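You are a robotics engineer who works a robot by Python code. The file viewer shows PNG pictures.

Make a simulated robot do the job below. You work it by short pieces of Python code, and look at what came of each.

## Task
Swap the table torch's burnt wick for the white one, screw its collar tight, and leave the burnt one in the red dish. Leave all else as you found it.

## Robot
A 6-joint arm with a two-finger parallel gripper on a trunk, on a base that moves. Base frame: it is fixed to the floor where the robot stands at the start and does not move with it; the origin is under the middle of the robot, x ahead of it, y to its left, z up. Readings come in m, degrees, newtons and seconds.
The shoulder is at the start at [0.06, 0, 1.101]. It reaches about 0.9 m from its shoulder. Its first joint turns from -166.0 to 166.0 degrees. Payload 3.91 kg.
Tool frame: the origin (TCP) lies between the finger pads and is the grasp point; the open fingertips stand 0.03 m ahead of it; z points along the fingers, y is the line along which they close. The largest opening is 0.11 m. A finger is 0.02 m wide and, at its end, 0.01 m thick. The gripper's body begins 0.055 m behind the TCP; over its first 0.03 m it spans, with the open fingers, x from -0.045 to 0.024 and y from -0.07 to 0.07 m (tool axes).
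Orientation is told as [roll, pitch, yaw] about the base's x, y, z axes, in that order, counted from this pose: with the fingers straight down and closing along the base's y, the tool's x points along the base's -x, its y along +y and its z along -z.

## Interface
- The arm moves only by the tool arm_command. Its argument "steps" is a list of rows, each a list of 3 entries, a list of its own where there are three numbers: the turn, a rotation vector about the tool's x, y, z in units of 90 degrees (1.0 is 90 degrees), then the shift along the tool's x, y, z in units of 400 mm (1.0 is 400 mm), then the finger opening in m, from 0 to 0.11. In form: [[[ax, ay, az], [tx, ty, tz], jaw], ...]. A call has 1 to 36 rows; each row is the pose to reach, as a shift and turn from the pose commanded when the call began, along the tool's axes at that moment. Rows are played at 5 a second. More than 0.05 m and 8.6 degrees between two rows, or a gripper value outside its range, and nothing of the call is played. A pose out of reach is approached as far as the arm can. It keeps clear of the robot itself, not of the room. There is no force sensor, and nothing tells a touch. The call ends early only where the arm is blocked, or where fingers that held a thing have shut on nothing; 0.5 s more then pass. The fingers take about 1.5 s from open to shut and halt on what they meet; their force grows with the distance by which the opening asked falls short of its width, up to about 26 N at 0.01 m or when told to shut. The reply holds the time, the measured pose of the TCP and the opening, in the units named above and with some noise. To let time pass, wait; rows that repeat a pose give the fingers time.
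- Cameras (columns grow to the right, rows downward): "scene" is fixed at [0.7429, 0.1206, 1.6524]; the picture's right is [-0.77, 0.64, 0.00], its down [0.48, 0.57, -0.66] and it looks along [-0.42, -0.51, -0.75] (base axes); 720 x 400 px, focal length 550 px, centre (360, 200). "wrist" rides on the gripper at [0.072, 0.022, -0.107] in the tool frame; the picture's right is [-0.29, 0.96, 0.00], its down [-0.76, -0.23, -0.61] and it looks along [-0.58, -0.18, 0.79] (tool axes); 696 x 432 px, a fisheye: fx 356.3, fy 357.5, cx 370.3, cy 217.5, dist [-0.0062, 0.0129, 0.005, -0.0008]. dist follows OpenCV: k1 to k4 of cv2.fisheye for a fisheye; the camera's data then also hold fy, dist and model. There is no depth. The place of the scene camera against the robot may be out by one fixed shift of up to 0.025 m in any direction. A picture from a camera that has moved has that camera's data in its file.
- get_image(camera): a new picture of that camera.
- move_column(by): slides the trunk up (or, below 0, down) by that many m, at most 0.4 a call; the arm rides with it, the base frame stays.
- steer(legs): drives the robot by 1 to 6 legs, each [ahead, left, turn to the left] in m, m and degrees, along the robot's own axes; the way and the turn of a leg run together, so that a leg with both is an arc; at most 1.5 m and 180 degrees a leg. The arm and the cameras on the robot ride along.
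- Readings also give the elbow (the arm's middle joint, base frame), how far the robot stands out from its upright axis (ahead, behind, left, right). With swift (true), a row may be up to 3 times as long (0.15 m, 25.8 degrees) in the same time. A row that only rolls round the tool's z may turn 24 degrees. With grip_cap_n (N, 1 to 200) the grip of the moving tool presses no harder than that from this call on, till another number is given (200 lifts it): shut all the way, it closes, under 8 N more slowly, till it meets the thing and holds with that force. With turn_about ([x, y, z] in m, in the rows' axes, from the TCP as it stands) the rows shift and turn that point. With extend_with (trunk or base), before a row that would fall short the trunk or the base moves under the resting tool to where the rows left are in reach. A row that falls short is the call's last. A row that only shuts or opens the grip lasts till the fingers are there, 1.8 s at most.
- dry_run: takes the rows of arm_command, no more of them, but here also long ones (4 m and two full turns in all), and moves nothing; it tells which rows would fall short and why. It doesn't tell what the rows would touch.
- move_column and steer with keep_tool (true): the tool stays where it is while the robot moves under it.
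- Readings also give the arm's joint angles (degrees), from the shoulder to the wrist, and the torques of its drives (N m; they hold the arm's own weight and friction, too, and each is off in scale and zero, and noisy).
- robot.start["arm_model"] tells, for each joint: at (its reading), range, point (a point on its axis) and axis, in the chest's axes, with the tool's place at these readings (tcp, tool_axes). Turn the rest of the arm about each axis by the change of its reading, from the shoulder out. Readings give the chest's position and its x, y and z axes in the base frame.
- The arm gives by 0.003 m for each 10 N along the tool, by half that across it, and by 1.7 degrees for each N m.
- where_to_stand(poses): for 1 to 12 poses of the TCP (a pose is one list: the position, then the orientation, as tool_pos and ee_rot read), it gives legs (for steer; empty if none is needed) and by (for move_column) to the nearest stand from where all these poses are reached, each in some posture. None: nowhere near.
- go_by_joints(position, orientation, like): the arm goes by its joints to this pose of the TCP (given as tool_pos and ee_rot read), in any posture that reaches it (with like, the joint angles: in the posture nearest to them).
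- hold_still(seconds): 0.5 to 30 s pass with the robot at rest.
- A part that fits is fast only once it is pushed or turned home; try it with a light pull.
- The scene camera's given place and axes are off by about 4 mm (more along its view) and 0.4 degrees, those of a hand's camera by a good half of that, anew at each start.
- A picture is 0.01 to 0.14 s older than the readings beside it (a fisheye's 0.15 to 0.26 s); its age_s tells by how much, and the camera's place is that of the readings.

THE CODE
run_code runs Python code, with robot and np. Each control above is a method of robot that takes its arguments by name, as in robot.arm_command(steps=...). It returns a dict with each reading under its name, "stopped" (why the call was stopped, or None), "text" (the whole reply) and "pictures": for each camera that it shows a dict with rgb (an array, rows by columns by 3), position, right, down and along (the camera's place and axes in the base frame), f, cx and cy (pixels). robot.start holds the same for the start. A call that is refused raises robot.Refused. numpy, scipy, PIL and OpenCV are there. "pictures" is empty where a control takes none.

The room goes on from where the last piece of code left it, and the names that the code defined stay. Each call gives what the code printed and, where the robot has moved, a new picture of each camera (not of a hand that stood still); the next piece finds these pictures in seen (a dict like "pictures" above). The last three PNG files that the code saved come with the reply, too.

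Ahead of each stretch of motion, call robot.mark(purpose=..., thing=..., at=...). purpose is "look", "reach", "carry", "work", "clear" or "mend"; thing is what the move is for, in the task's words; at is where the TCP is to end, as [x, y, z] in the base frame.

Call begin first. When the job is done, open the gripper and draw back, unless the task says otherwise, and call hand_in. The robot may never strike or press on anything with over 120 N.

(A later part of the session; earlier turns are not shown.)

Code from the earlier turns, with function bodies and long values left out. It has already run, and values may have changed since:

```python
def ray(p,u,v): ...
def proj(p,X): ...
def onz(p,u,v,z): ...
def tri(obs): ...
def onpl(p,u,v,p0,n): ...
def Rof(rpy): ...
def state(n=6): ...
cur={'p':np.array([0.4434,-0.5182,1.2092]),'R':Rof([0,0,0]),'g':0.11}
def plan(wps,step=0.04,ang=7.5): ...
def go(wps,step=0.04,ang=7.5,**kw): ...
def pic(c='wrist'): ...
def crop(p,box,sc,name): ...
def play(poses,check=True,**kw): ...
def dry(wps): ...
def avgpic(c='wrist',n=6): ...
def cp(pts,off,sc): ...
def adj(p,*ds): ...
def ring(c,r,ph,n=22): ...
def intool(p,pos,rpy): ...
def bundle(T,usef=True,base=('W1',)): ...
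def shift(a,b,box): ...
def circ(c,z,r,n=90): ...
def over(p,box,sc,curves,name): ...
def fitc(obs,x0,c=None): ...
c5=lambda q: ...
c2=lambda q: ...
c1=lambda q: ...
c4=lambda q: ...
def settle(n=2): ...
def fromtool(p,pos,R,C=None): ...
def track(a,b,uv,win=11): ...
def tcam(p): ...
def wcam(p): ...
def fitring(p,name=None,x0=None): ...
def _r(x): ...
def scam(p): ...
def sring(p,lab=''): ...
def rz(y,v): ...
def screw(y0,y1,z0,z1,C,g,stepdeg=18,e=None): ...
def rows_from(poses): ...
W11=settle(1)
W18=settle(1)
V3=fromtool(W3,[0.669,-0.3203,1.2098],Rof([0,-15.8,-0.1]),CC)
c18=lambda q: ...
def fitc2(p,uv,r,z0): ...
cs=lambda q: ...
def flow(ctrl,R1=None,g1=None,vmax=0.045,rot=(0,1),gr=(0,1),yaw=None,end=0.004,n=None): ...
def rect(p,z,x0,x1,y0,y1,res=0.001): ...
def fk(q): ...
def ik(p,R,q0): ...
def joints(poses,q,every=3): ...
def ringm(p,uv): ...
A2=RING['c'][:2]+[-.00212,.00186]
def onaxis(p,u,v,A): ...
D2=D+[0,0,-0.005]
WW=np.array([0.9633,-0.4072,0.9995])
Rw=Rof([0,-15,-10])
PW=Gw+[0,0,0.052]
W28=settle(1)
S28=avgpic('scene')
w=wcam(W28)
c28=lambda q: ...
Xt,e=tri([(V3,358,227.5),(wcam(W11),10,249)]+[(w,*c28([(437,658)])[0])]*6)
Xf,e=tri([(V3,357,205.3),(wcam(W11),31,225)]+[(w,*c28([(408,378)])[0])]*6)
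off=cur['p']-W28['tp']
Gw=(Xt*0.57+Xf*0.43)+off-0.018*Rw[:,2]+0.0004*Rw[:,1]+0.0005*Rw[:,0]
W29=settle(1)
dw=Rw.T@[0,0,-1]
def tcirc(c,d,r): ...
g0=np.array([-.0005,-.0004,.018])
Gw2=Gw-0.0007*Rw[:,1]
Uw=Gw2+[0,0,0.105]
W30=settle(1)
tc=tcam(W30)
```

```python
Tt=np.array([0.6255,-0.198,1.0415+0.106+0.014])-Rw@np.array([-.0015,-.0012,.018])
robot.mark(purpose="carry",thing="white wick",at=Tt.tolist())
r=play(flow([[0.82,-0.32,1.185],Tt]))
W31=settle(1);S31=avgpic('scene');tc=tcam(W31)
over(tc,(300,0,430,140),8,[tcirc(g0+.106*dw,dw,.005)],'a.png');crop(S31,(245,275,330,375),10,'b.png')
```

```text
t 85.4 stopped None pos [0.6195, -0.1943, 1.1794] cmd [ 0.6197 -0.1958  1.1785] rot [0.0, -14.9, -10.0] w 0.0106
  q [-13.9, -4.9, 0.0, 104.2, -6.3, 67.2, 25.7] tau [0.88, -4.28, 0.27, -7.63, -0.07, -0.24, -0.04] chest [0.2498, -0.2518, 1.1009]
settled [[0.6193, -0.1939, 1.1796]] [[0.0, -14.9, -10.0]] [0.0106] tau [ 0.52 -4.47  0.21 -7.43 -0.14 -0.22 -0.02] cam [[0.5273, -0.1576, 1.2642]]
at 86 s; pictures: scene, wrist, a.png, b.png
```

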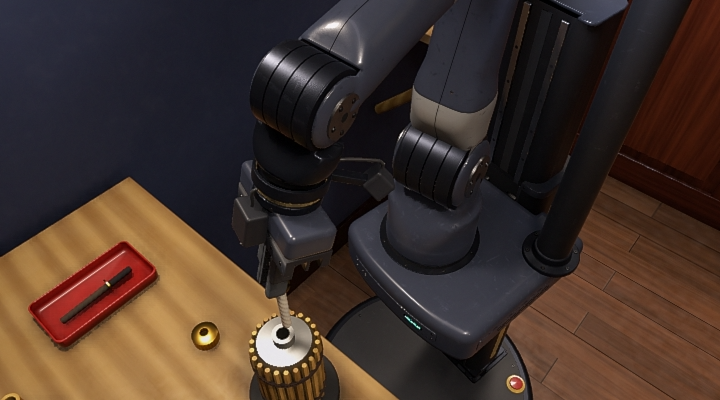

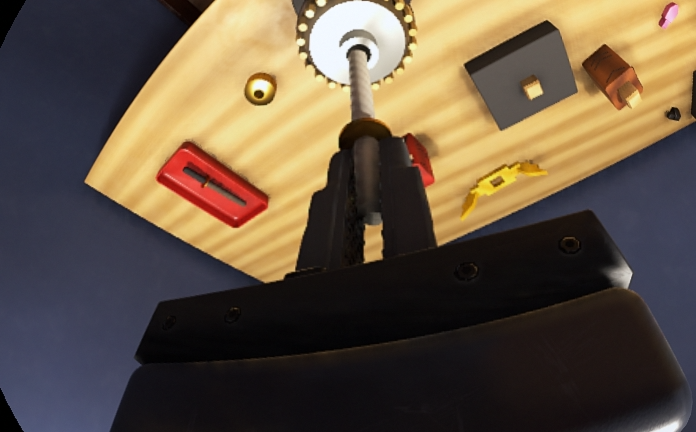

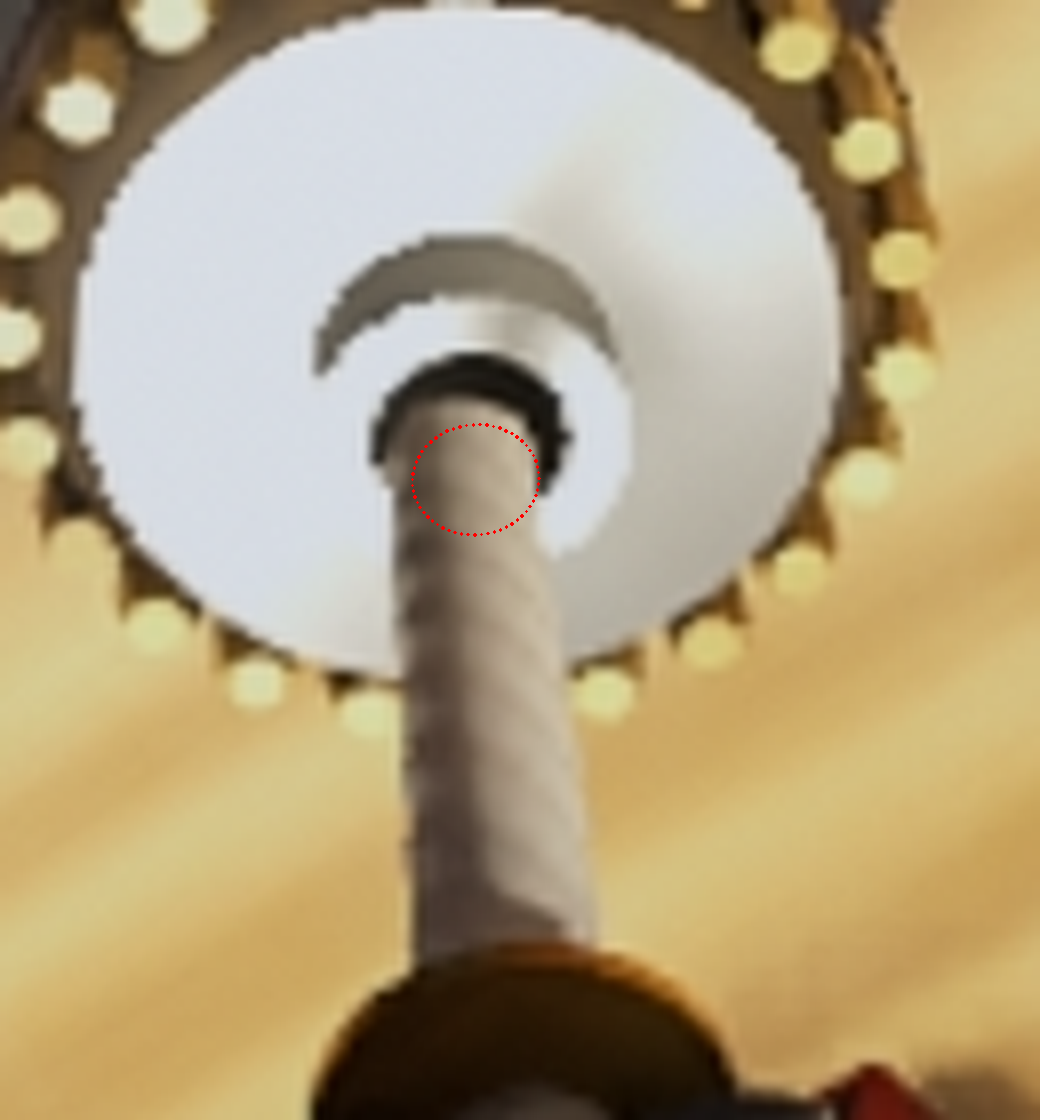

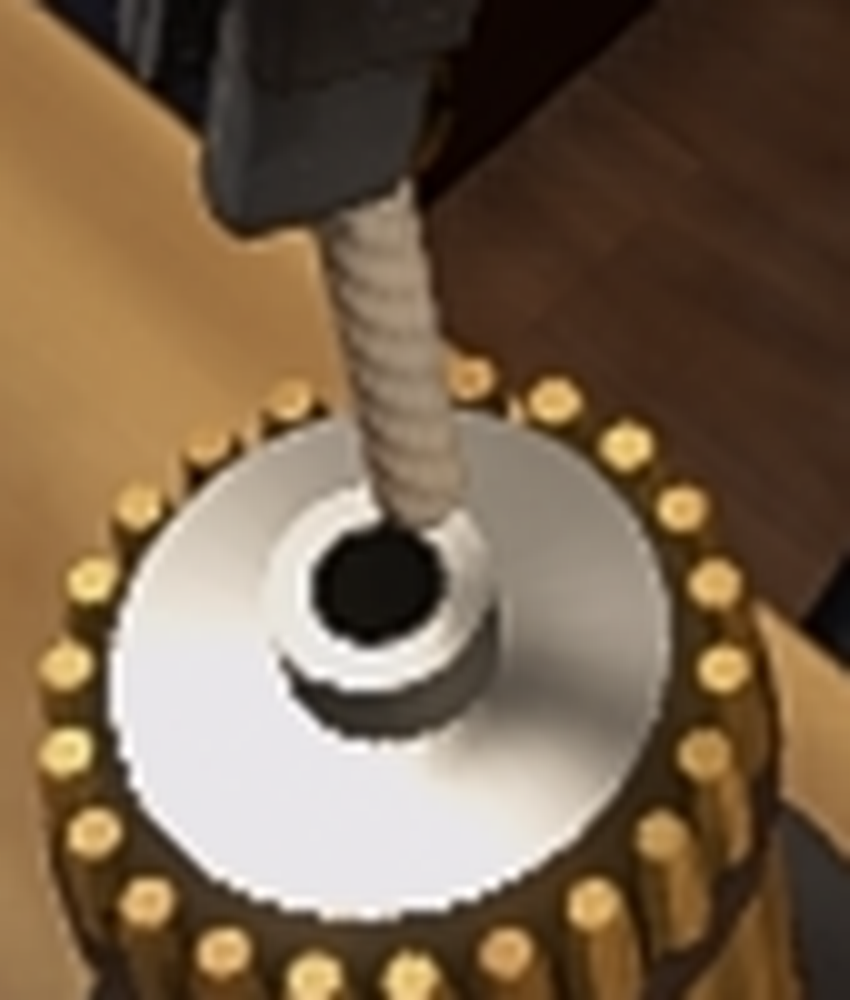

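```python
N=np.array([A2[0],A2[1],1.0415])
def anchor(p,uv,X):
    q=dict(p);q['position']=p['position']+(X-onz(p,*uv,X[2]));return q
w=wcam(W31);s_=scam(S31)
X=ringm(W31,cp([(170,15),(78,110),(25,220),(8,338),(25,447),(80,547),(158,628),(257,685),(370,712),(604,693),(710,642),(800,570),(862,477),(902,375),(902,260),(867,150),(796,50)],(300,0),8))
wA=dict(w);wA['position']=w['position']+np.array([*A2,1.0203])-X
print('neck proj',(proj(wA,N)-[300,0])*8,(proj(s_,N)-[245,275])*10)
def plane(p,a,b):
    o,d1=ray(p,*a);_,d2=ray(p,*b);n=np.cross(d1,d2);n/=np.linalg.norm(n);return n,n@o
def axis_at(pl,z):
    A=np.array([n[:2] for n,c in pl]);b=np.array([c-n[2]*z for n,c in pl]);return np.r_[np.linalg.solve(A,b),z]
def edges(p,rows,u0,u1,ch=2):
    for v in rows: print(v,p['rgb'][v,u0:u1,ch].tolist())
edges(S31,range(298,322,3),273,295)
pw=cp([(465,462),(504.5,900)],(300,0),8);psn=cp([(418,480),(373,240)],(245,275),10)
pl=[plane(wA,*pw),plane(s_,*psn)]
for z in(1.0415,1.055,1.135,1.16):print(z,(axis_at(pl,z)-N)*1000)
print('tip',(tri([(wA,*pw[0]),(s_,*psn[0])])[0]-N)*1000)
print('grip point',(W31['tp']+W31['tR']@np.array([-.0015,-.0012,.018])+wA['position']-w['position']-N)*1000)
for z in(1.175,1.178,1.181):print('top',(onz(wA,290+410/5,1092/5,z)-N)*1000)
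for z in(1.134,1.137,1.14):print('fl',(onz(wA,290+381/5,705/5,z)-N)*1000)
```

```text
ring [ 0.6271 -0.1967  1.0207  4.3955] 0.18
neck proj [[468.5677 441.7447]] [[376.5257 583.5076]]
298 [102, 115, 105, 58, 41, 44, 49, 83, 111, 116, 116, 121, 110, 101, 24, 20, 23, 26, 25, 25, 23, 23]
301 [74, 78, 86, 105, 35, 32, 74, 104, 110, 114, 116, 118, 117, 116, 86, 23, 24, 27, 26, 26, 28, 28]
304 [70, 70, 73, 82, 80, 41, 83, 93, 95, 98, 94, 107, 103, 110, 108, 29, 23, 28, 29, 28, 30, 30]
307 [68, 68, 68, 71, 79, 69, 61, 71, 71, 86, 104, 113, 116, 114, 118, 74, 21, 24, 26, 25, 27, 28]
310 [68, 68, 68, 69, 72, 84, 60, 45, 68, 104, 111, 116, 120, 122, 118, 104, 92, 76, 27, 15, 16, 14]
313 [83, 90, 88, 66, 69, 76, 79, 47, 76, 93, 109, 108, 108, 109, 112, 102, 81, 96, 81, 83, 110, 37]
316 [121, 125, 65, 5, 30, 104, 114, 89, 62, 88, 82, 86, 94, 98, 105, 104, 103, 108, 122, 104, 90, 48]
319 [153, 149, 141, 138, 137, 135, 136, 138, 81, 67, 67, 81, 95, 110, 109, 116, 109, 96, 114, 117, 118, 116]
1.0415 [-6.7578  2.3792  0.    ]
1.055 [-6.8578  2.3709 13.5   ]
1.135 [-7.4501  2.3218 93.5   ]
1.16 [ -7.6352   2.3065 118.5   ]
tip [-7.1786  2.2875 19.7807]
grip point [ -2.0709   0.5482 120.7128]
top [  5.7486  -3.6557 133.5   ]
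top [  2.2254  -2.164  136.5   ]
top [ -1.2978  -0.6724 139.5   ]
fl [ 0.0008 -0.5418 92.5   ]
fl [-2.2788  0.4076 95.5   ]
fl [-4.5584  1.3571 98.5   ]
at 86 s; pictures: none, as the robot has not moved
```

```python
T2_=Tt+[0.0067,-0.0022,-0.013]
robot.mark(purpose="carry",thing="white wick",at=T2_.tolist())
r=go([(T2_,None,None)],step=0.006)
W32=settle(1);S32=avgpic('scene');w=wcam(W32);s_=scam(S32)
crop(W32,(300,0,430,140),8,'a.png');over(s_,(260,295,310,355),16,[circ(A2,1.0415,.0075),circ(A2,1.048,.0055),circ(A2,1.08,.0055),circ(A2,1.10,.0055)],'b.png')
```

```text
t 86.8 stopped None pos [0.625, -0.1974, 1.1646] cmd [ 0.6264 -0.198   1.1655] rot [0.0, -14.9, -9.9] w 0.0106
  q [-13.3, -3.3, 0.0, 105.3, -6.3, 64.5, 25.2] tau [0.29, -5.28, 0.36, -7.18, -0.16, -0.24, 0.02] chest [0.2498, -0.2518, 1.1009]
settled [[0.6249, -0.1974, 1.1648]] [[0.0, -14.9, -9.9]] [0.0106] tau [ 0.56 -5.47  0.36 -7.32 -0.14 -0.19 -0.01] cam [[0.5357, -0.1598, 1.2516]]
at 87 s; pictures: scene, wrist, a.png, b.png
```

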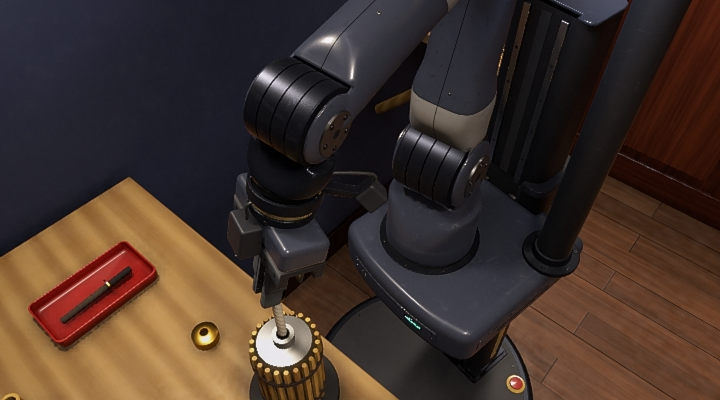

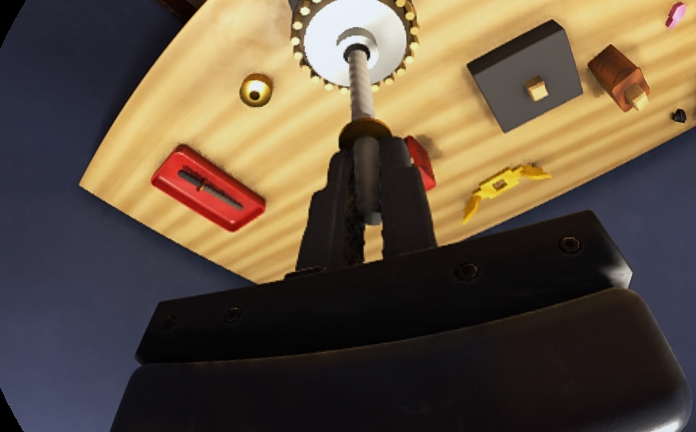

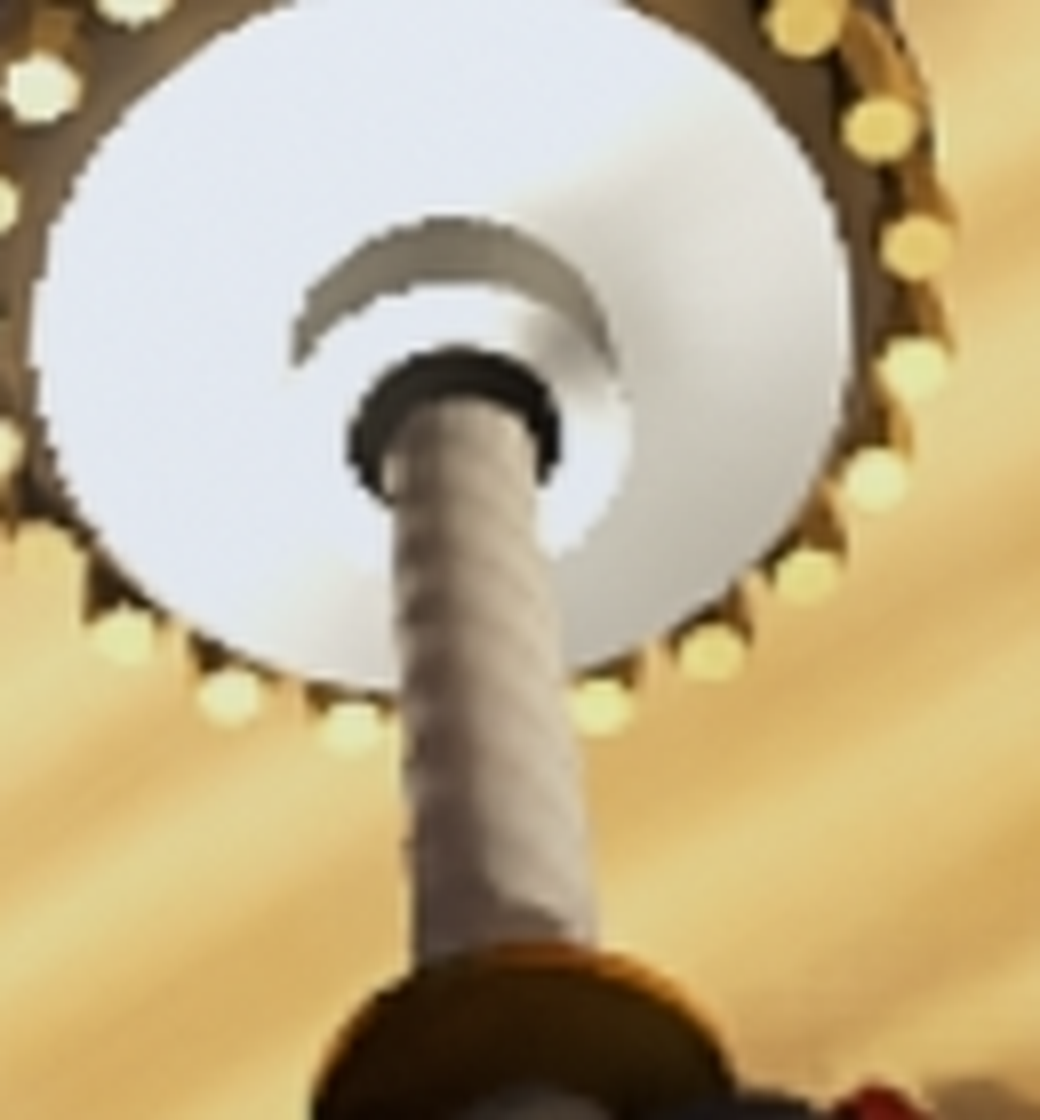

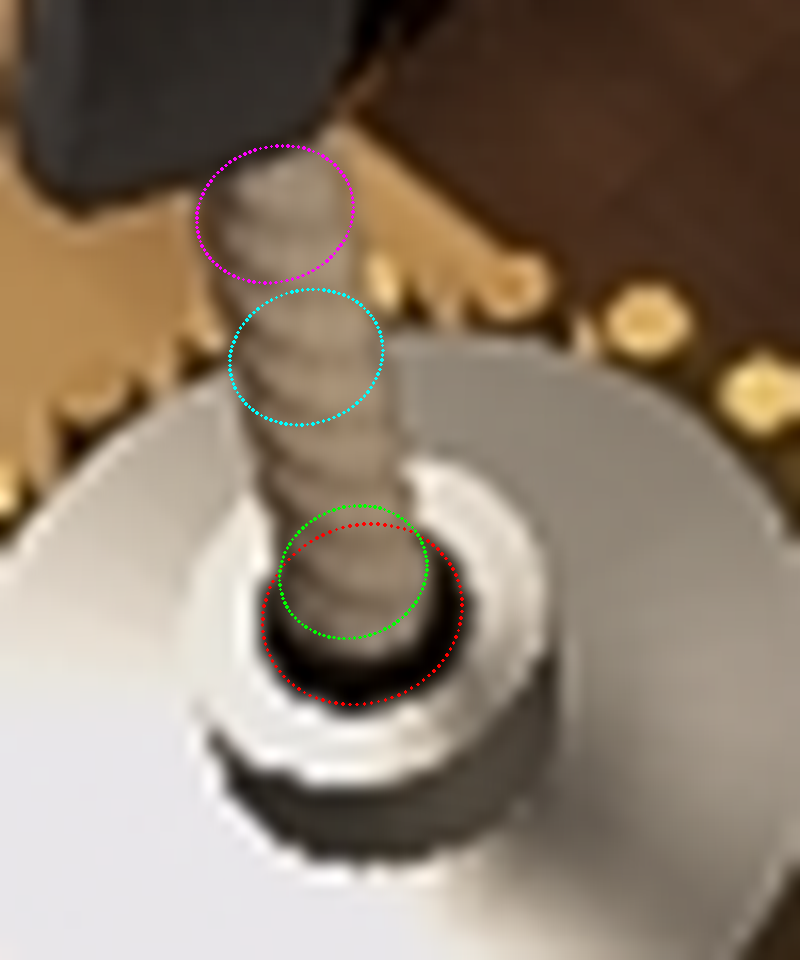

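```python
T3=T2_+[-0.0002,-0.0004,-0.080]
robot.mark(purpose="carry",thing="white wick",at=T3.tolist())
r=play(flow([T2_+[-0.0002,-0.0004,-0.01],T3],vmax=0.012))
W33=settle(1);S33=avgpic('scene');w=wcam(W33);sring(S33)
crop(W33,(280,30,460,230),5,'a.png');crop(S33,(235,285,335,385),9,'b.png')
```

```text
t 89.6 stopped None pos [0.626, -0.1985, 1.0862] cmd [ 0.6262 -0.1984  1.0855] rot [0.0, -14.9, -10.0] w 0.0106
  q [-13.2, 2.7, 0.0, 114.8, -7.5, 49.1, 27.4] tau [0.24, -6.24, 0.28, -6.25, -0.17, -0.24, 0.02] chest [0.2499, -0.2518, 1.1009]
settled [[0.626, -0.1985, 1.0863]] [[0.0, -14.9, -9.9]] [0.0106] tau [ 0.56 -6.56  0.13 -6.48 -0.11 -0.21  0.  ] cam [[0.5352, -0.1598, 1.1724]]
 scene ring shift mm, deg [-2.07  1.87  4.23] score 84.8
at 90 s; pictures: scene, wrist, a.png, b.png
```

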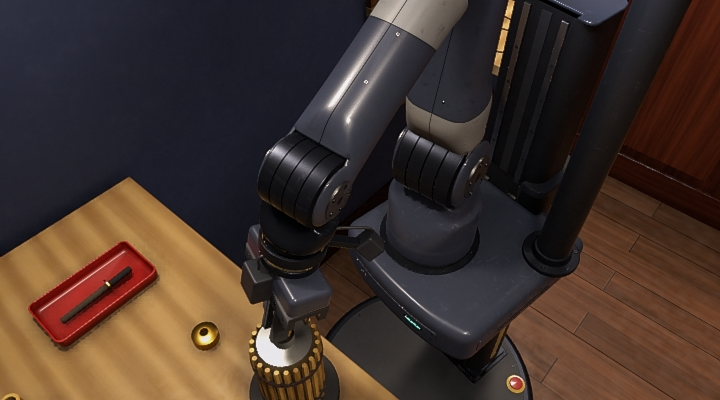

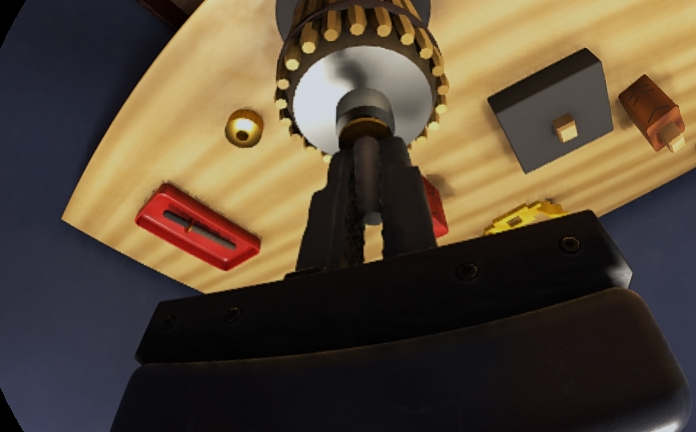

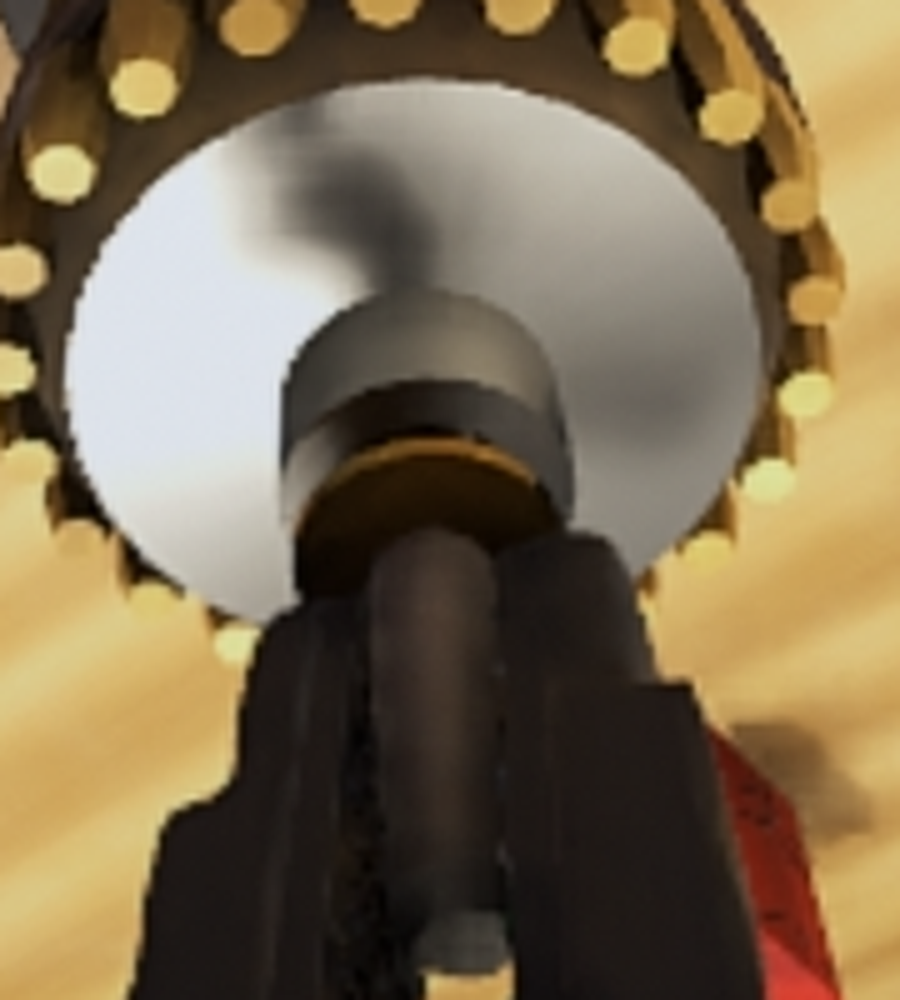

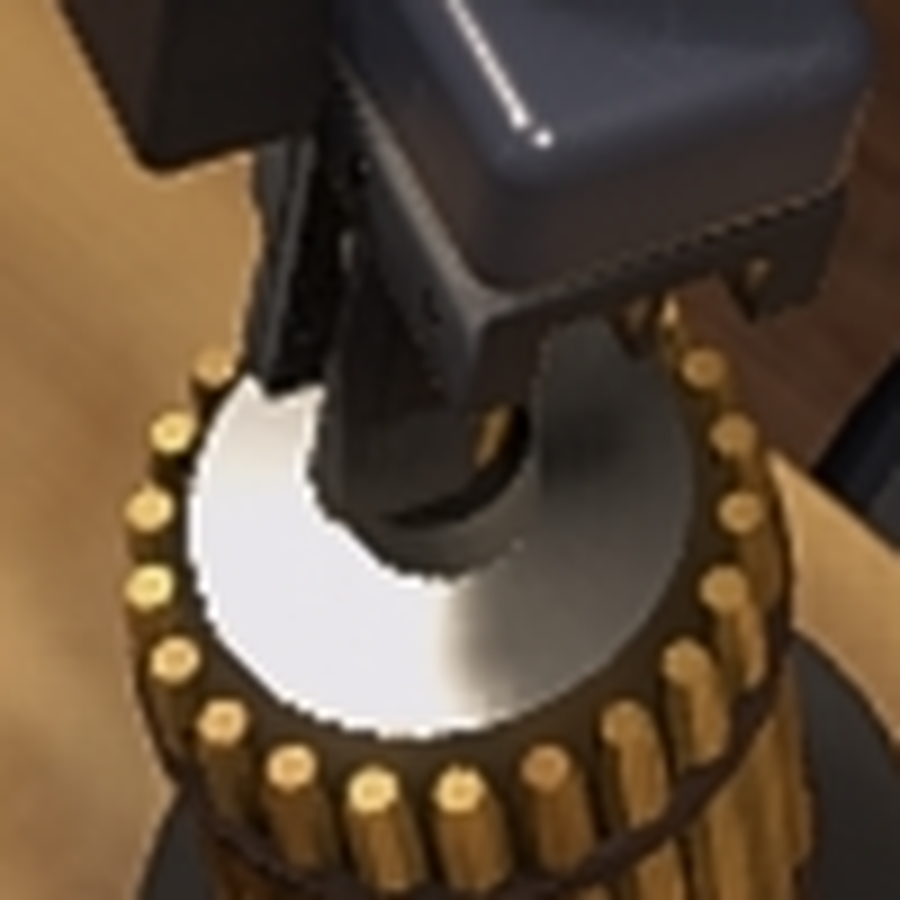

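```python
T4=T3+[0,0,-0.006]
robot.mark(purpose="carry",thing="white wick",at=T4.tolist())
r=go([(T4,None,None)],step=0.002)
W34=settle(1);S34=avgpic('scene')
crop(W34,(280,30,460,230),5,'a.png');crop(S34,(235,285,335,385),9,'b.png')
```

```text
t 91.0 stopped None pos [0.6257, -0.1984, 1.081] cmd [ 0.6262 -0.1984  1.0795] rot [0.0, -14.9, -9.9] w 0.0106
  q [-13.0, 3.3, 0.0, 115.4, -7.6, 47.8, 27.4] tau [0.81, -6.36, 0.24, -6.09, -0.05, -0.26, -0.04] chest [0.2499, -0.2518, 1.1009]
settled [[0.6255, -0.1978, 1.0801]] [[0.0, -14.9, -9.9]] [0.0106] tau [ 0.29 -6.06  0.23 -6.34 -0.15 -0.26  0.02] cam [[0.5361, -0.1599, 1.1659]]
at 92 s; pictures: scene, wrist, a.png, b.png
```

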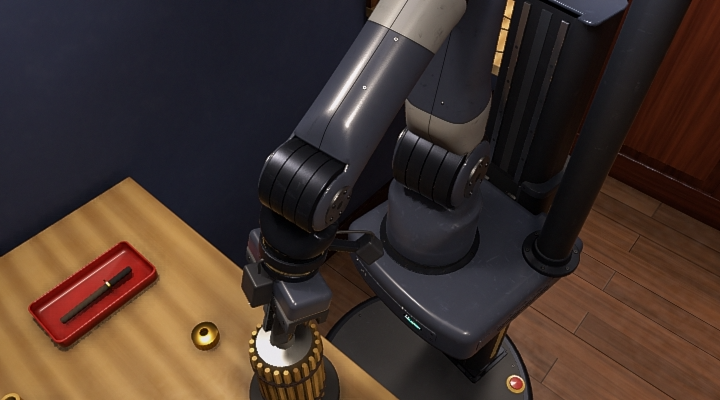

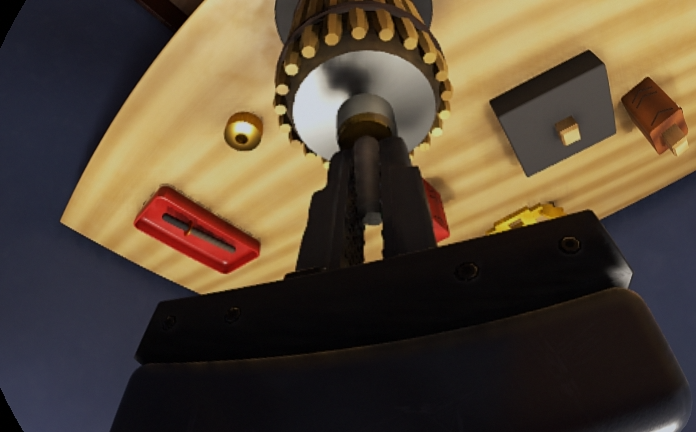

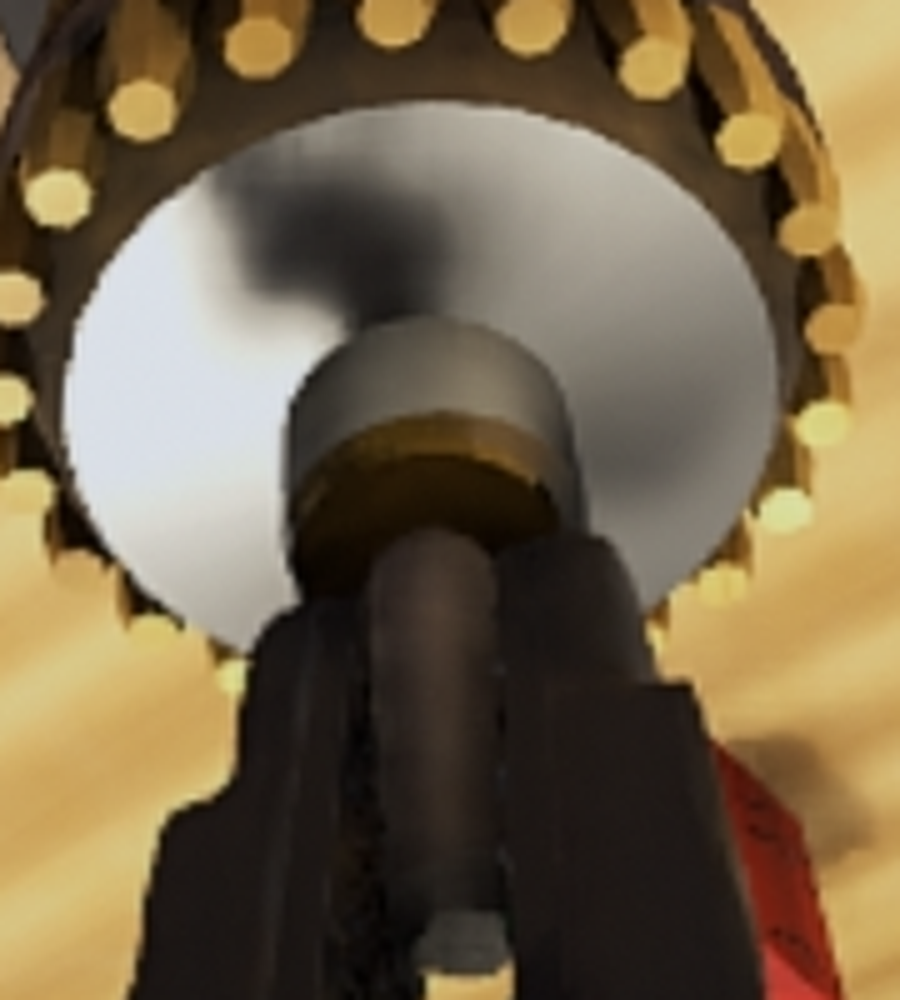

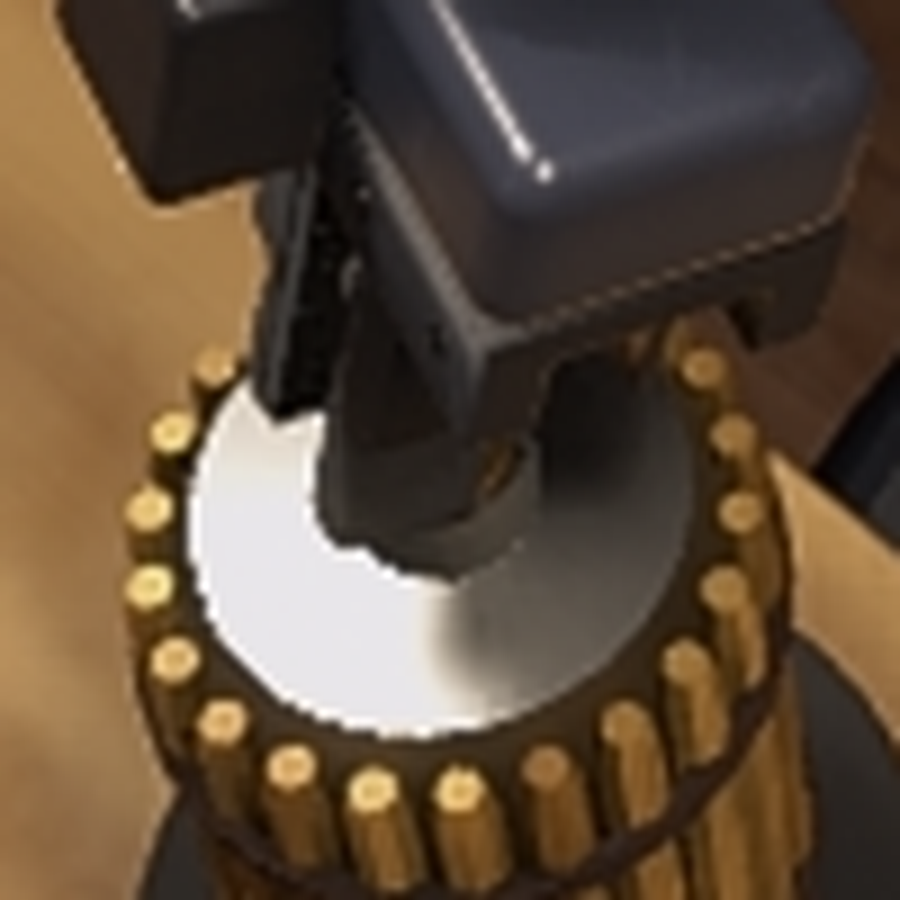

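```python
T5=T4+[0.0002,0.0006,-0.0008]
robot.mark(purpose="work",thing="white wick",at=T5.tolist())
r=go([(T5,None,None)])
robot.mark(purpose="clear",thing="white wick",at=T5.tolist())
r=play([(T5,Rw,0.036)])
W35=pic();crop(W35,(280,30,460,230),5,'c.png')
PC1=np.array([0.68,-0.36,0.925])
robot.mark(purpose="reach",thing="torch collar",at=PC1.tolist())
ps=flow([T5+[0,0,0.05],T5+[0.005,-0.015,0.075],[0.675,-0.35,1.14],[0.68,-0.36,1.02],PC1],Rof([0,0,0]),0.056,rot=(0.1,0.7),gr=(0,0.15))
print([p.round(3).tolist() for p,_,_ in ps])
r=play(ps)
W36=settle(1);S36=avgpic('scene');sring(S36)
w=wcam(W36);AC=[0.6818,-0.3588]
over(w,(290,40,460,220),5,[circ(AC,0.858,.02),circ(AC,0.875,.02),circ(AC,0.8795,.0073)],'a.png')
over(scam(S36),(260,300,310,355),16,[circ(A2,1.0415,.014),circ(A2,1.0435,.0125),circ(A2,1.085,.0055)],'b.png')
```

```text
t 92.5 stopped None pos [0.6256, -0.1973, 1.08] cmd [ 0.6264 -0.1978  1.0787] rot [0.0, -14.9, -9.9] w 0.0106
  q [-13.2, 3.5, 0.0, 115.3, -7.7, 47.8, 27.7] tau [1.05, -4.66, 0.21, -6.01, -0.1, -0.44, -0.05] chest [0.2496, -0.2518, 1.1009]
t 93.3 stopped None pos [0.6258, -0.1978, 1.0774] cmd [ 0.6264 -0.1978  1.0787] rot [-0.1, -14.9, -9.9] w 0.0357
  q [-13.2, 3.7, 0.0, 115.4, -7.7, 47.5, 27.7] tau [0.5, -6.9, 0.3, -6.1, -0.13, -0.23, 0.0] chest [0.2499, -0.2518, 1.1008]
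[[0.626, -0.198, 1.092], [0.627, -0.2, 1.119], [0.634, -0.221, 1.148], [0.646, -0.26, 1.149], [0.659, -0.298, 1.144], [0.67, -0.333, 1.127], [0.677, -0.353, 1.093], [0.678, -0.357, 1.053], [0.679, -0.359, 1.012], [0.68, -0.36, 0.971], [0.68, -0.36, 0.945], [0.68, -0.36, 0.93], [0.68, -0.36, 0.925]]
t 97.1 stopped None pos [0.6799, -0.3588, 0.9243] cmd [ 0.68  -0.36   0.925] rot [0.2, 0.1, 0.2] w 0.0556
  q [16.2, 37.3, 0.0, 103.6, 0.2, 39.3, -16.6] tau [0.28, -15.38, 0.28, -4.07, -0.08, 0.15, 0.04] chest [0.2497, -0.2513, 1.1007]
settled [[0.68, -0.3588, 0.9243]] [[0.2, 0.1, 0.2]] [0.0556] tau [  0.53 -14.68   0.28  -3.95  -0.02   0.06  -0.03] cam [[0.6094, -0.3378, 1.0324]]
 scene ring shift mm, deg [-2.06  1.88  4.23] score 103.9
at 98 s; pictures: scene, wrist, c.png, a.png, b.png
```

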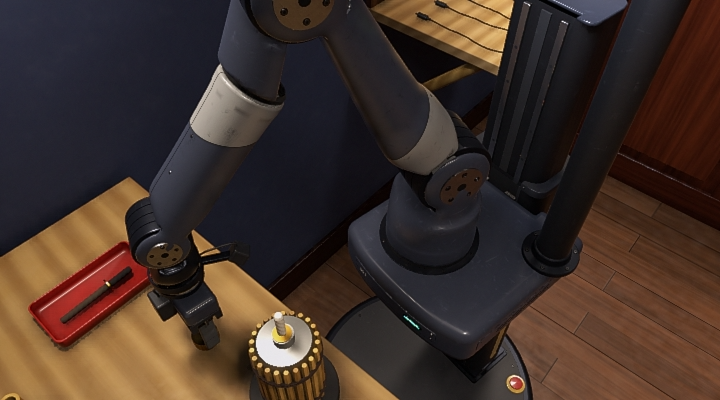

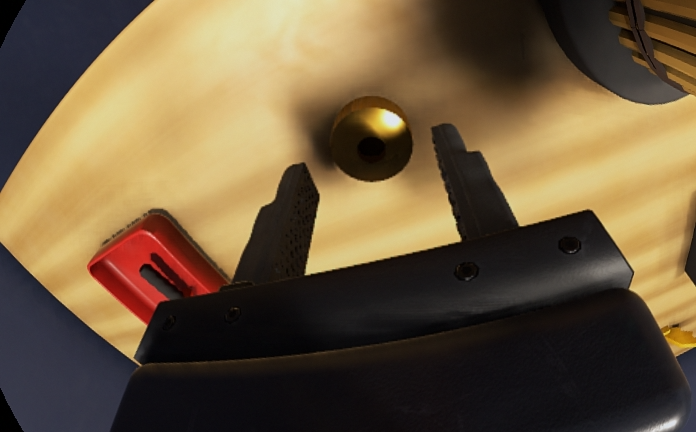

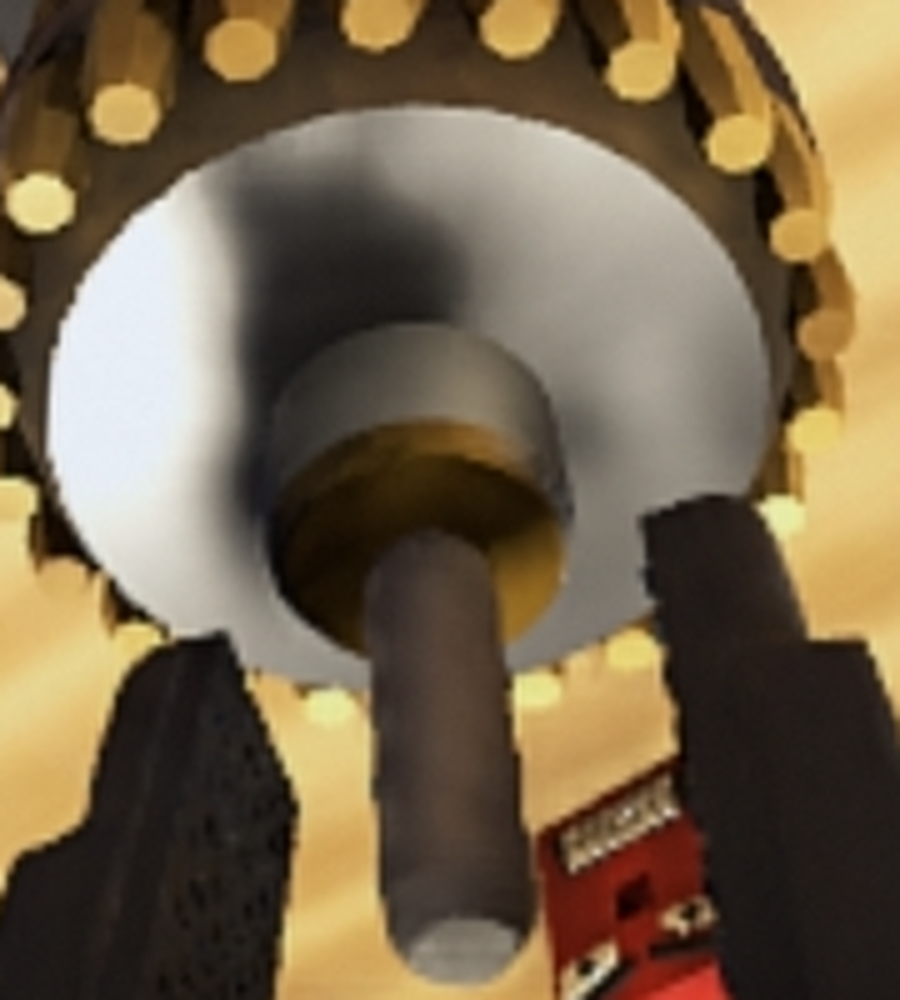

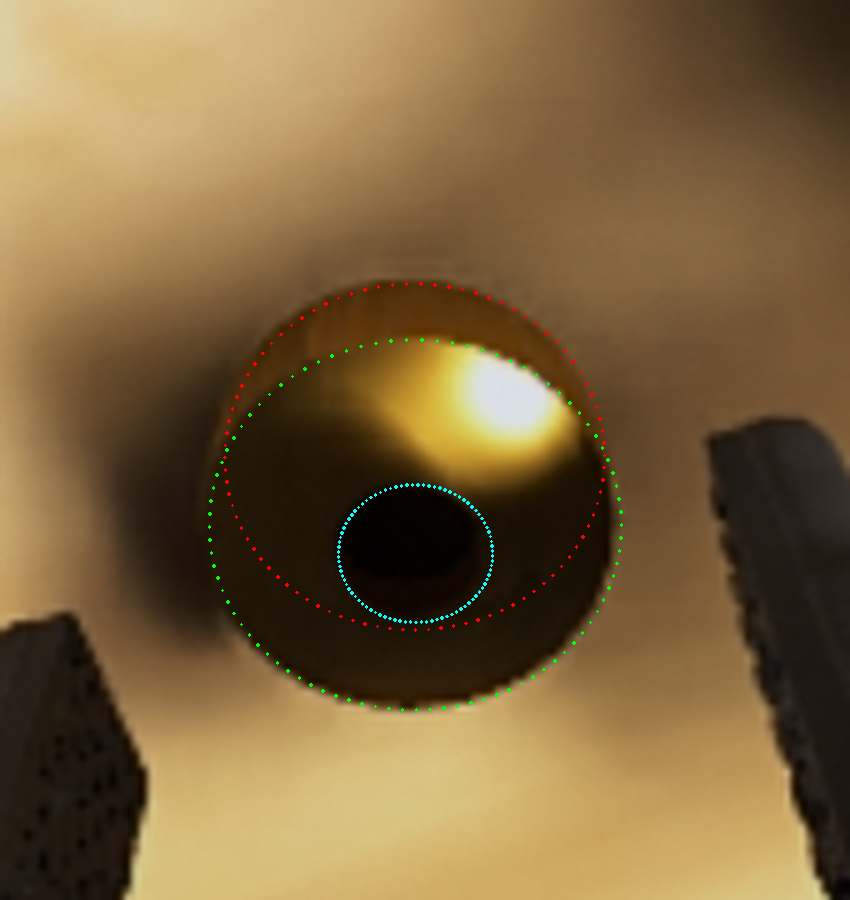

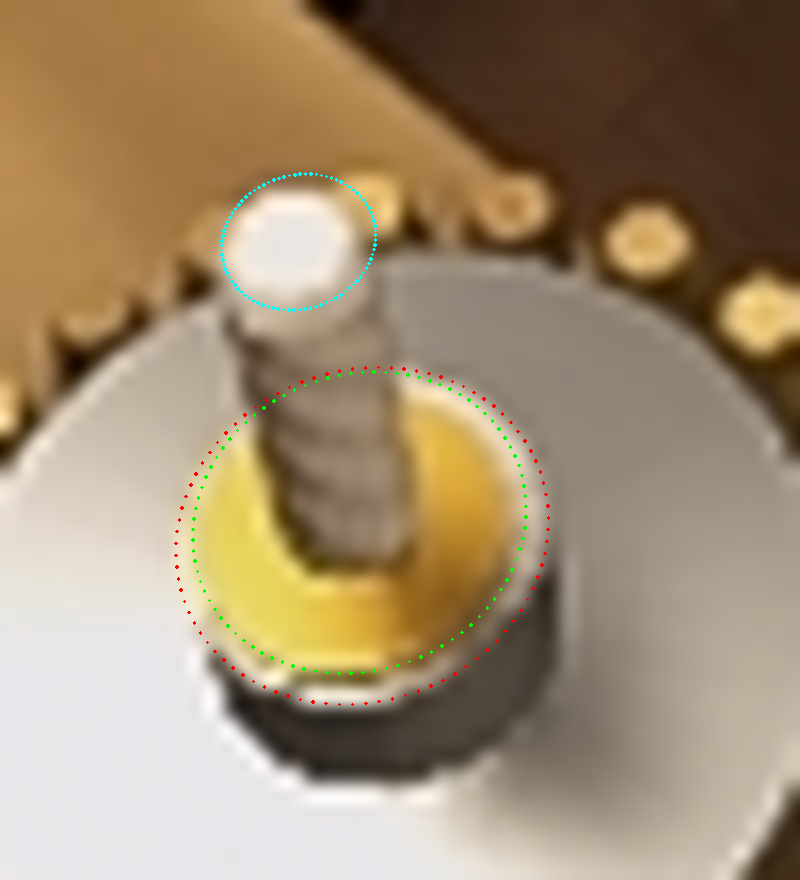

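```python
PC2=np.array([0.6796,-0.3605,0.8912]);Rv=Rof([0,0,0])
robot.mark(purpose="reach",thing="torch collar",at=PC2.tolist())
r=play(flow([PC2],None,0.05,vmax=0.015)+[(PC2,Rv,0.0)])
H=np.array([0.625,-0.1975,1.126])
robot.mark(purpose="carry",thing="torch collar",at=H.tolist())
ps=flow([[0.6796,-0.3605,1.0],[0.675,-0.345,1.145],[0.63,-0.21,1.15],H])
print([p.round(3).tolist() for p,_,_ in ps])
r=play(ps)
W37=settle(1);S37=avgpic('scene');sring(S37);fitring(W37,'a.png');crop(S37,(220,270,350,400),7,'b.png')
print('collar shift in hand',shift(W18,W37,(340,130,405,228)))
```

```text
t 98.9 stopped None pos [0.6792, -0.3599, 0.8912] cmd [ 0.6796 -0.3605  0.8912] rot [0.3, 0.4, 0.3] w 0.0396
  q [16.3, 42.2, 0.0, 103.6, 0.2, 34.6, -16.7] tau [0.7, -15.13, 0.26, -3.63, 0.09, -0.04, -0.03] chest [0.2496, -0.2513, 1.1007]
[[0.68, -0.36, 0.906], [0.68, -0.36, 0.934], [0.679, -0.359, 0.977], [0.679, -0.357, 1.021], [0.678, -0.354, 1.064], [0.675, -0.345, 1.105], [0.666, -0.318, 1.137], [0.653, -0.278, 1.147], [0.639, -0.238, 1.146], [0.63, -0.212, 1.139], [0.626, -0.2, 1.13], [0.625, -0.198, 1.126]]
t 102.2 stopped None pos [0.6248, -0.1984, 1.1267] cmd [ 0.625  -0.1975  1.126 ] rot [0.2, 0.0, 0.2] w 0.0396
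  q [-9.4, 6.3, 0.0, 102.1, 0.2, 71.5, 9.1] tau [0.77, -7.61, 0.26, -6.57, 0.02, -0.02, -0.03] chest [0.2492, -0.2509, 1.1007]
settled [[0.6247, -0.1984, 1.1266]] [[0.2, 0.0, 0.2]] [0.0396] tau [ 0.55 -8.08  0.28 -6.79 -0.03  0.05  0.  ] cam [[0.5543, -0.1763, 1.2345]]
 scene ring shift mm, deg [-2.07  1.87  4.24] score 84.6
ring [ 0.6255 -0.1981  1.0194] dphase 4.36 score 41.4 in tool [-0.0008 -0.0001  0.1072]
collar shift in hand (array([0.4543, 0.6394], dtype=float32), 0.9592428386658675)
at 103 s; pictures: scene, wrist, a.png, b.png
```

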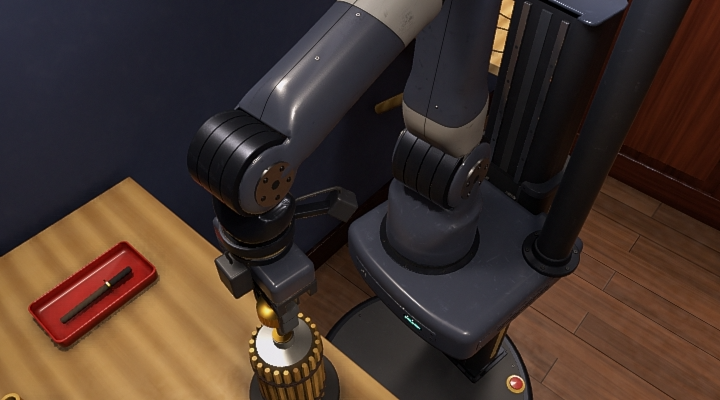

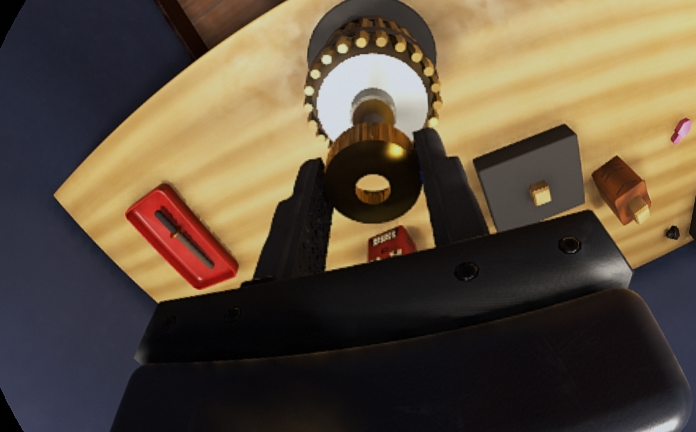

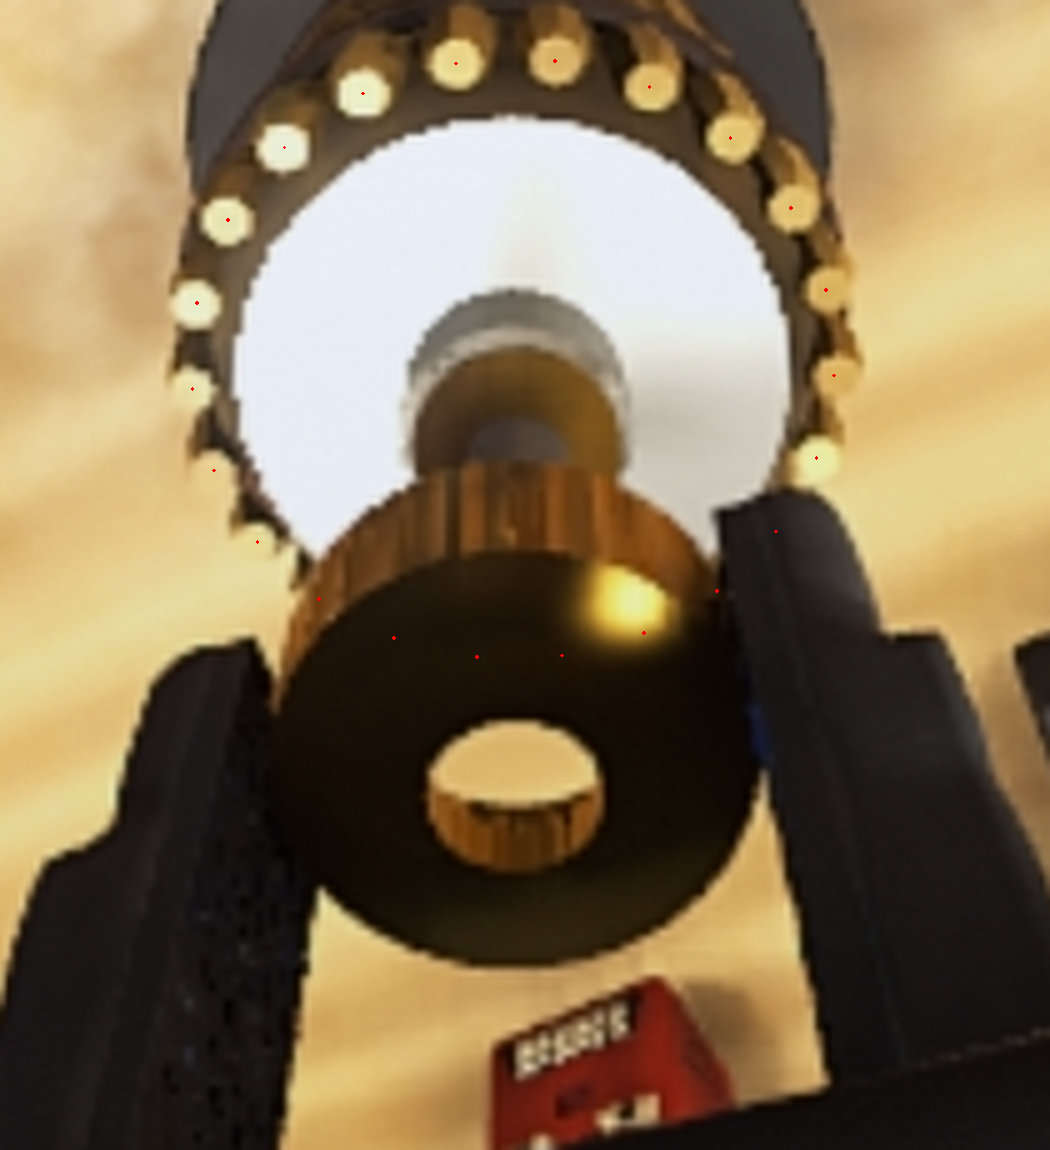

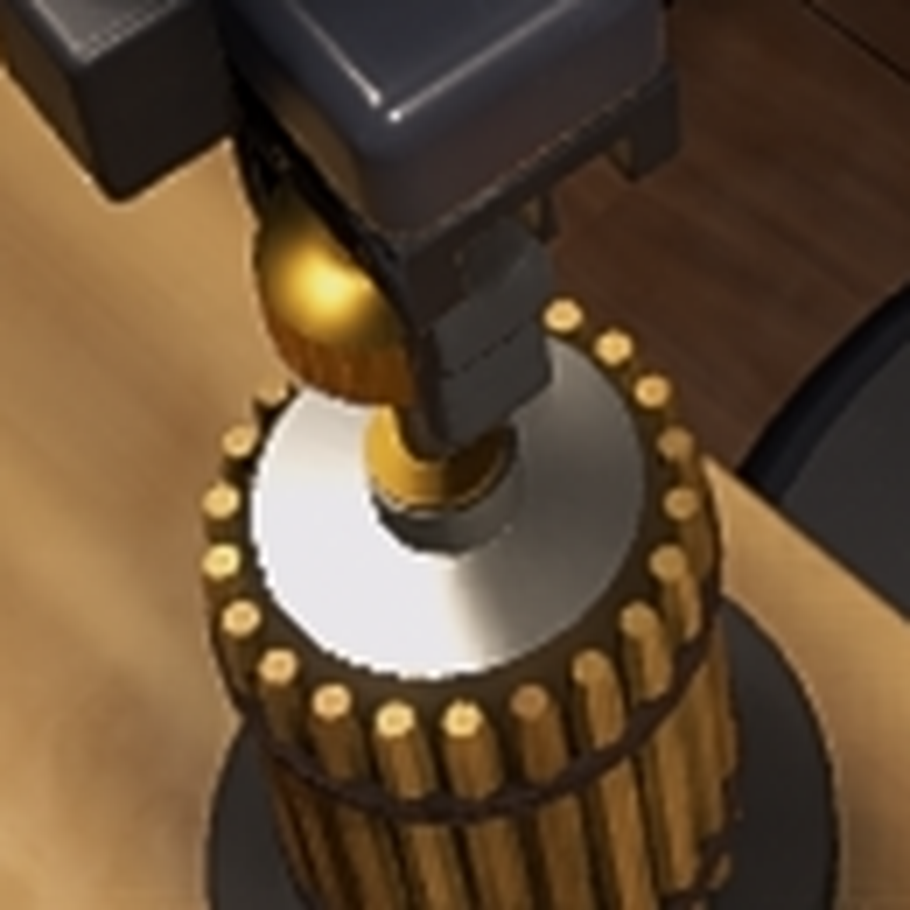

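```python
H2=np.array([0.6246,-0.1972,1.099])
robot.mark(purpose="carry",thing="torch collar",at=H2.tolist())
r=play(flow([H2],vmax=0.007))
W38=settle(1);fitring(W38,'a.png')
crop((255*(W38['rgb']/255.)**0.5).astype(np.uint8),(330,140,415,230),10,'b.png')
```

```text
t 104.5 stopped None pos [0.6236, -0.1971, 1.0981] cmd [ 0.6246 -0.1972  1.099 ] rot [0.2, 0.0, 0.2] w 0.0396
  q [-9.5, 8.3, 0.0, 105.2, 0.2, 66.4, 9.2] tau [0.77, -8.67, 0.25, -6.29, 0.0, -0.04, -0.04] chest [0.2492, -0.2509, 1.1007]
settled [[0.6236, -0.1971, 1.0983]] [[0.2, 0.0, 0.2]] [0.0396] tau [ 0.44 -8.53  0.3  -6.66 -0.03  0.07  0.  ] cam [[0.5544, -0.1759, 1.207]]
ring [ 0.6248 -0.1975  1.0208] dphase 4.33 score 61.0 in tool [-0.0012 -0.0007  0.0775]
at 105 s; pictures: scene, wrist, a.png, b.png
```

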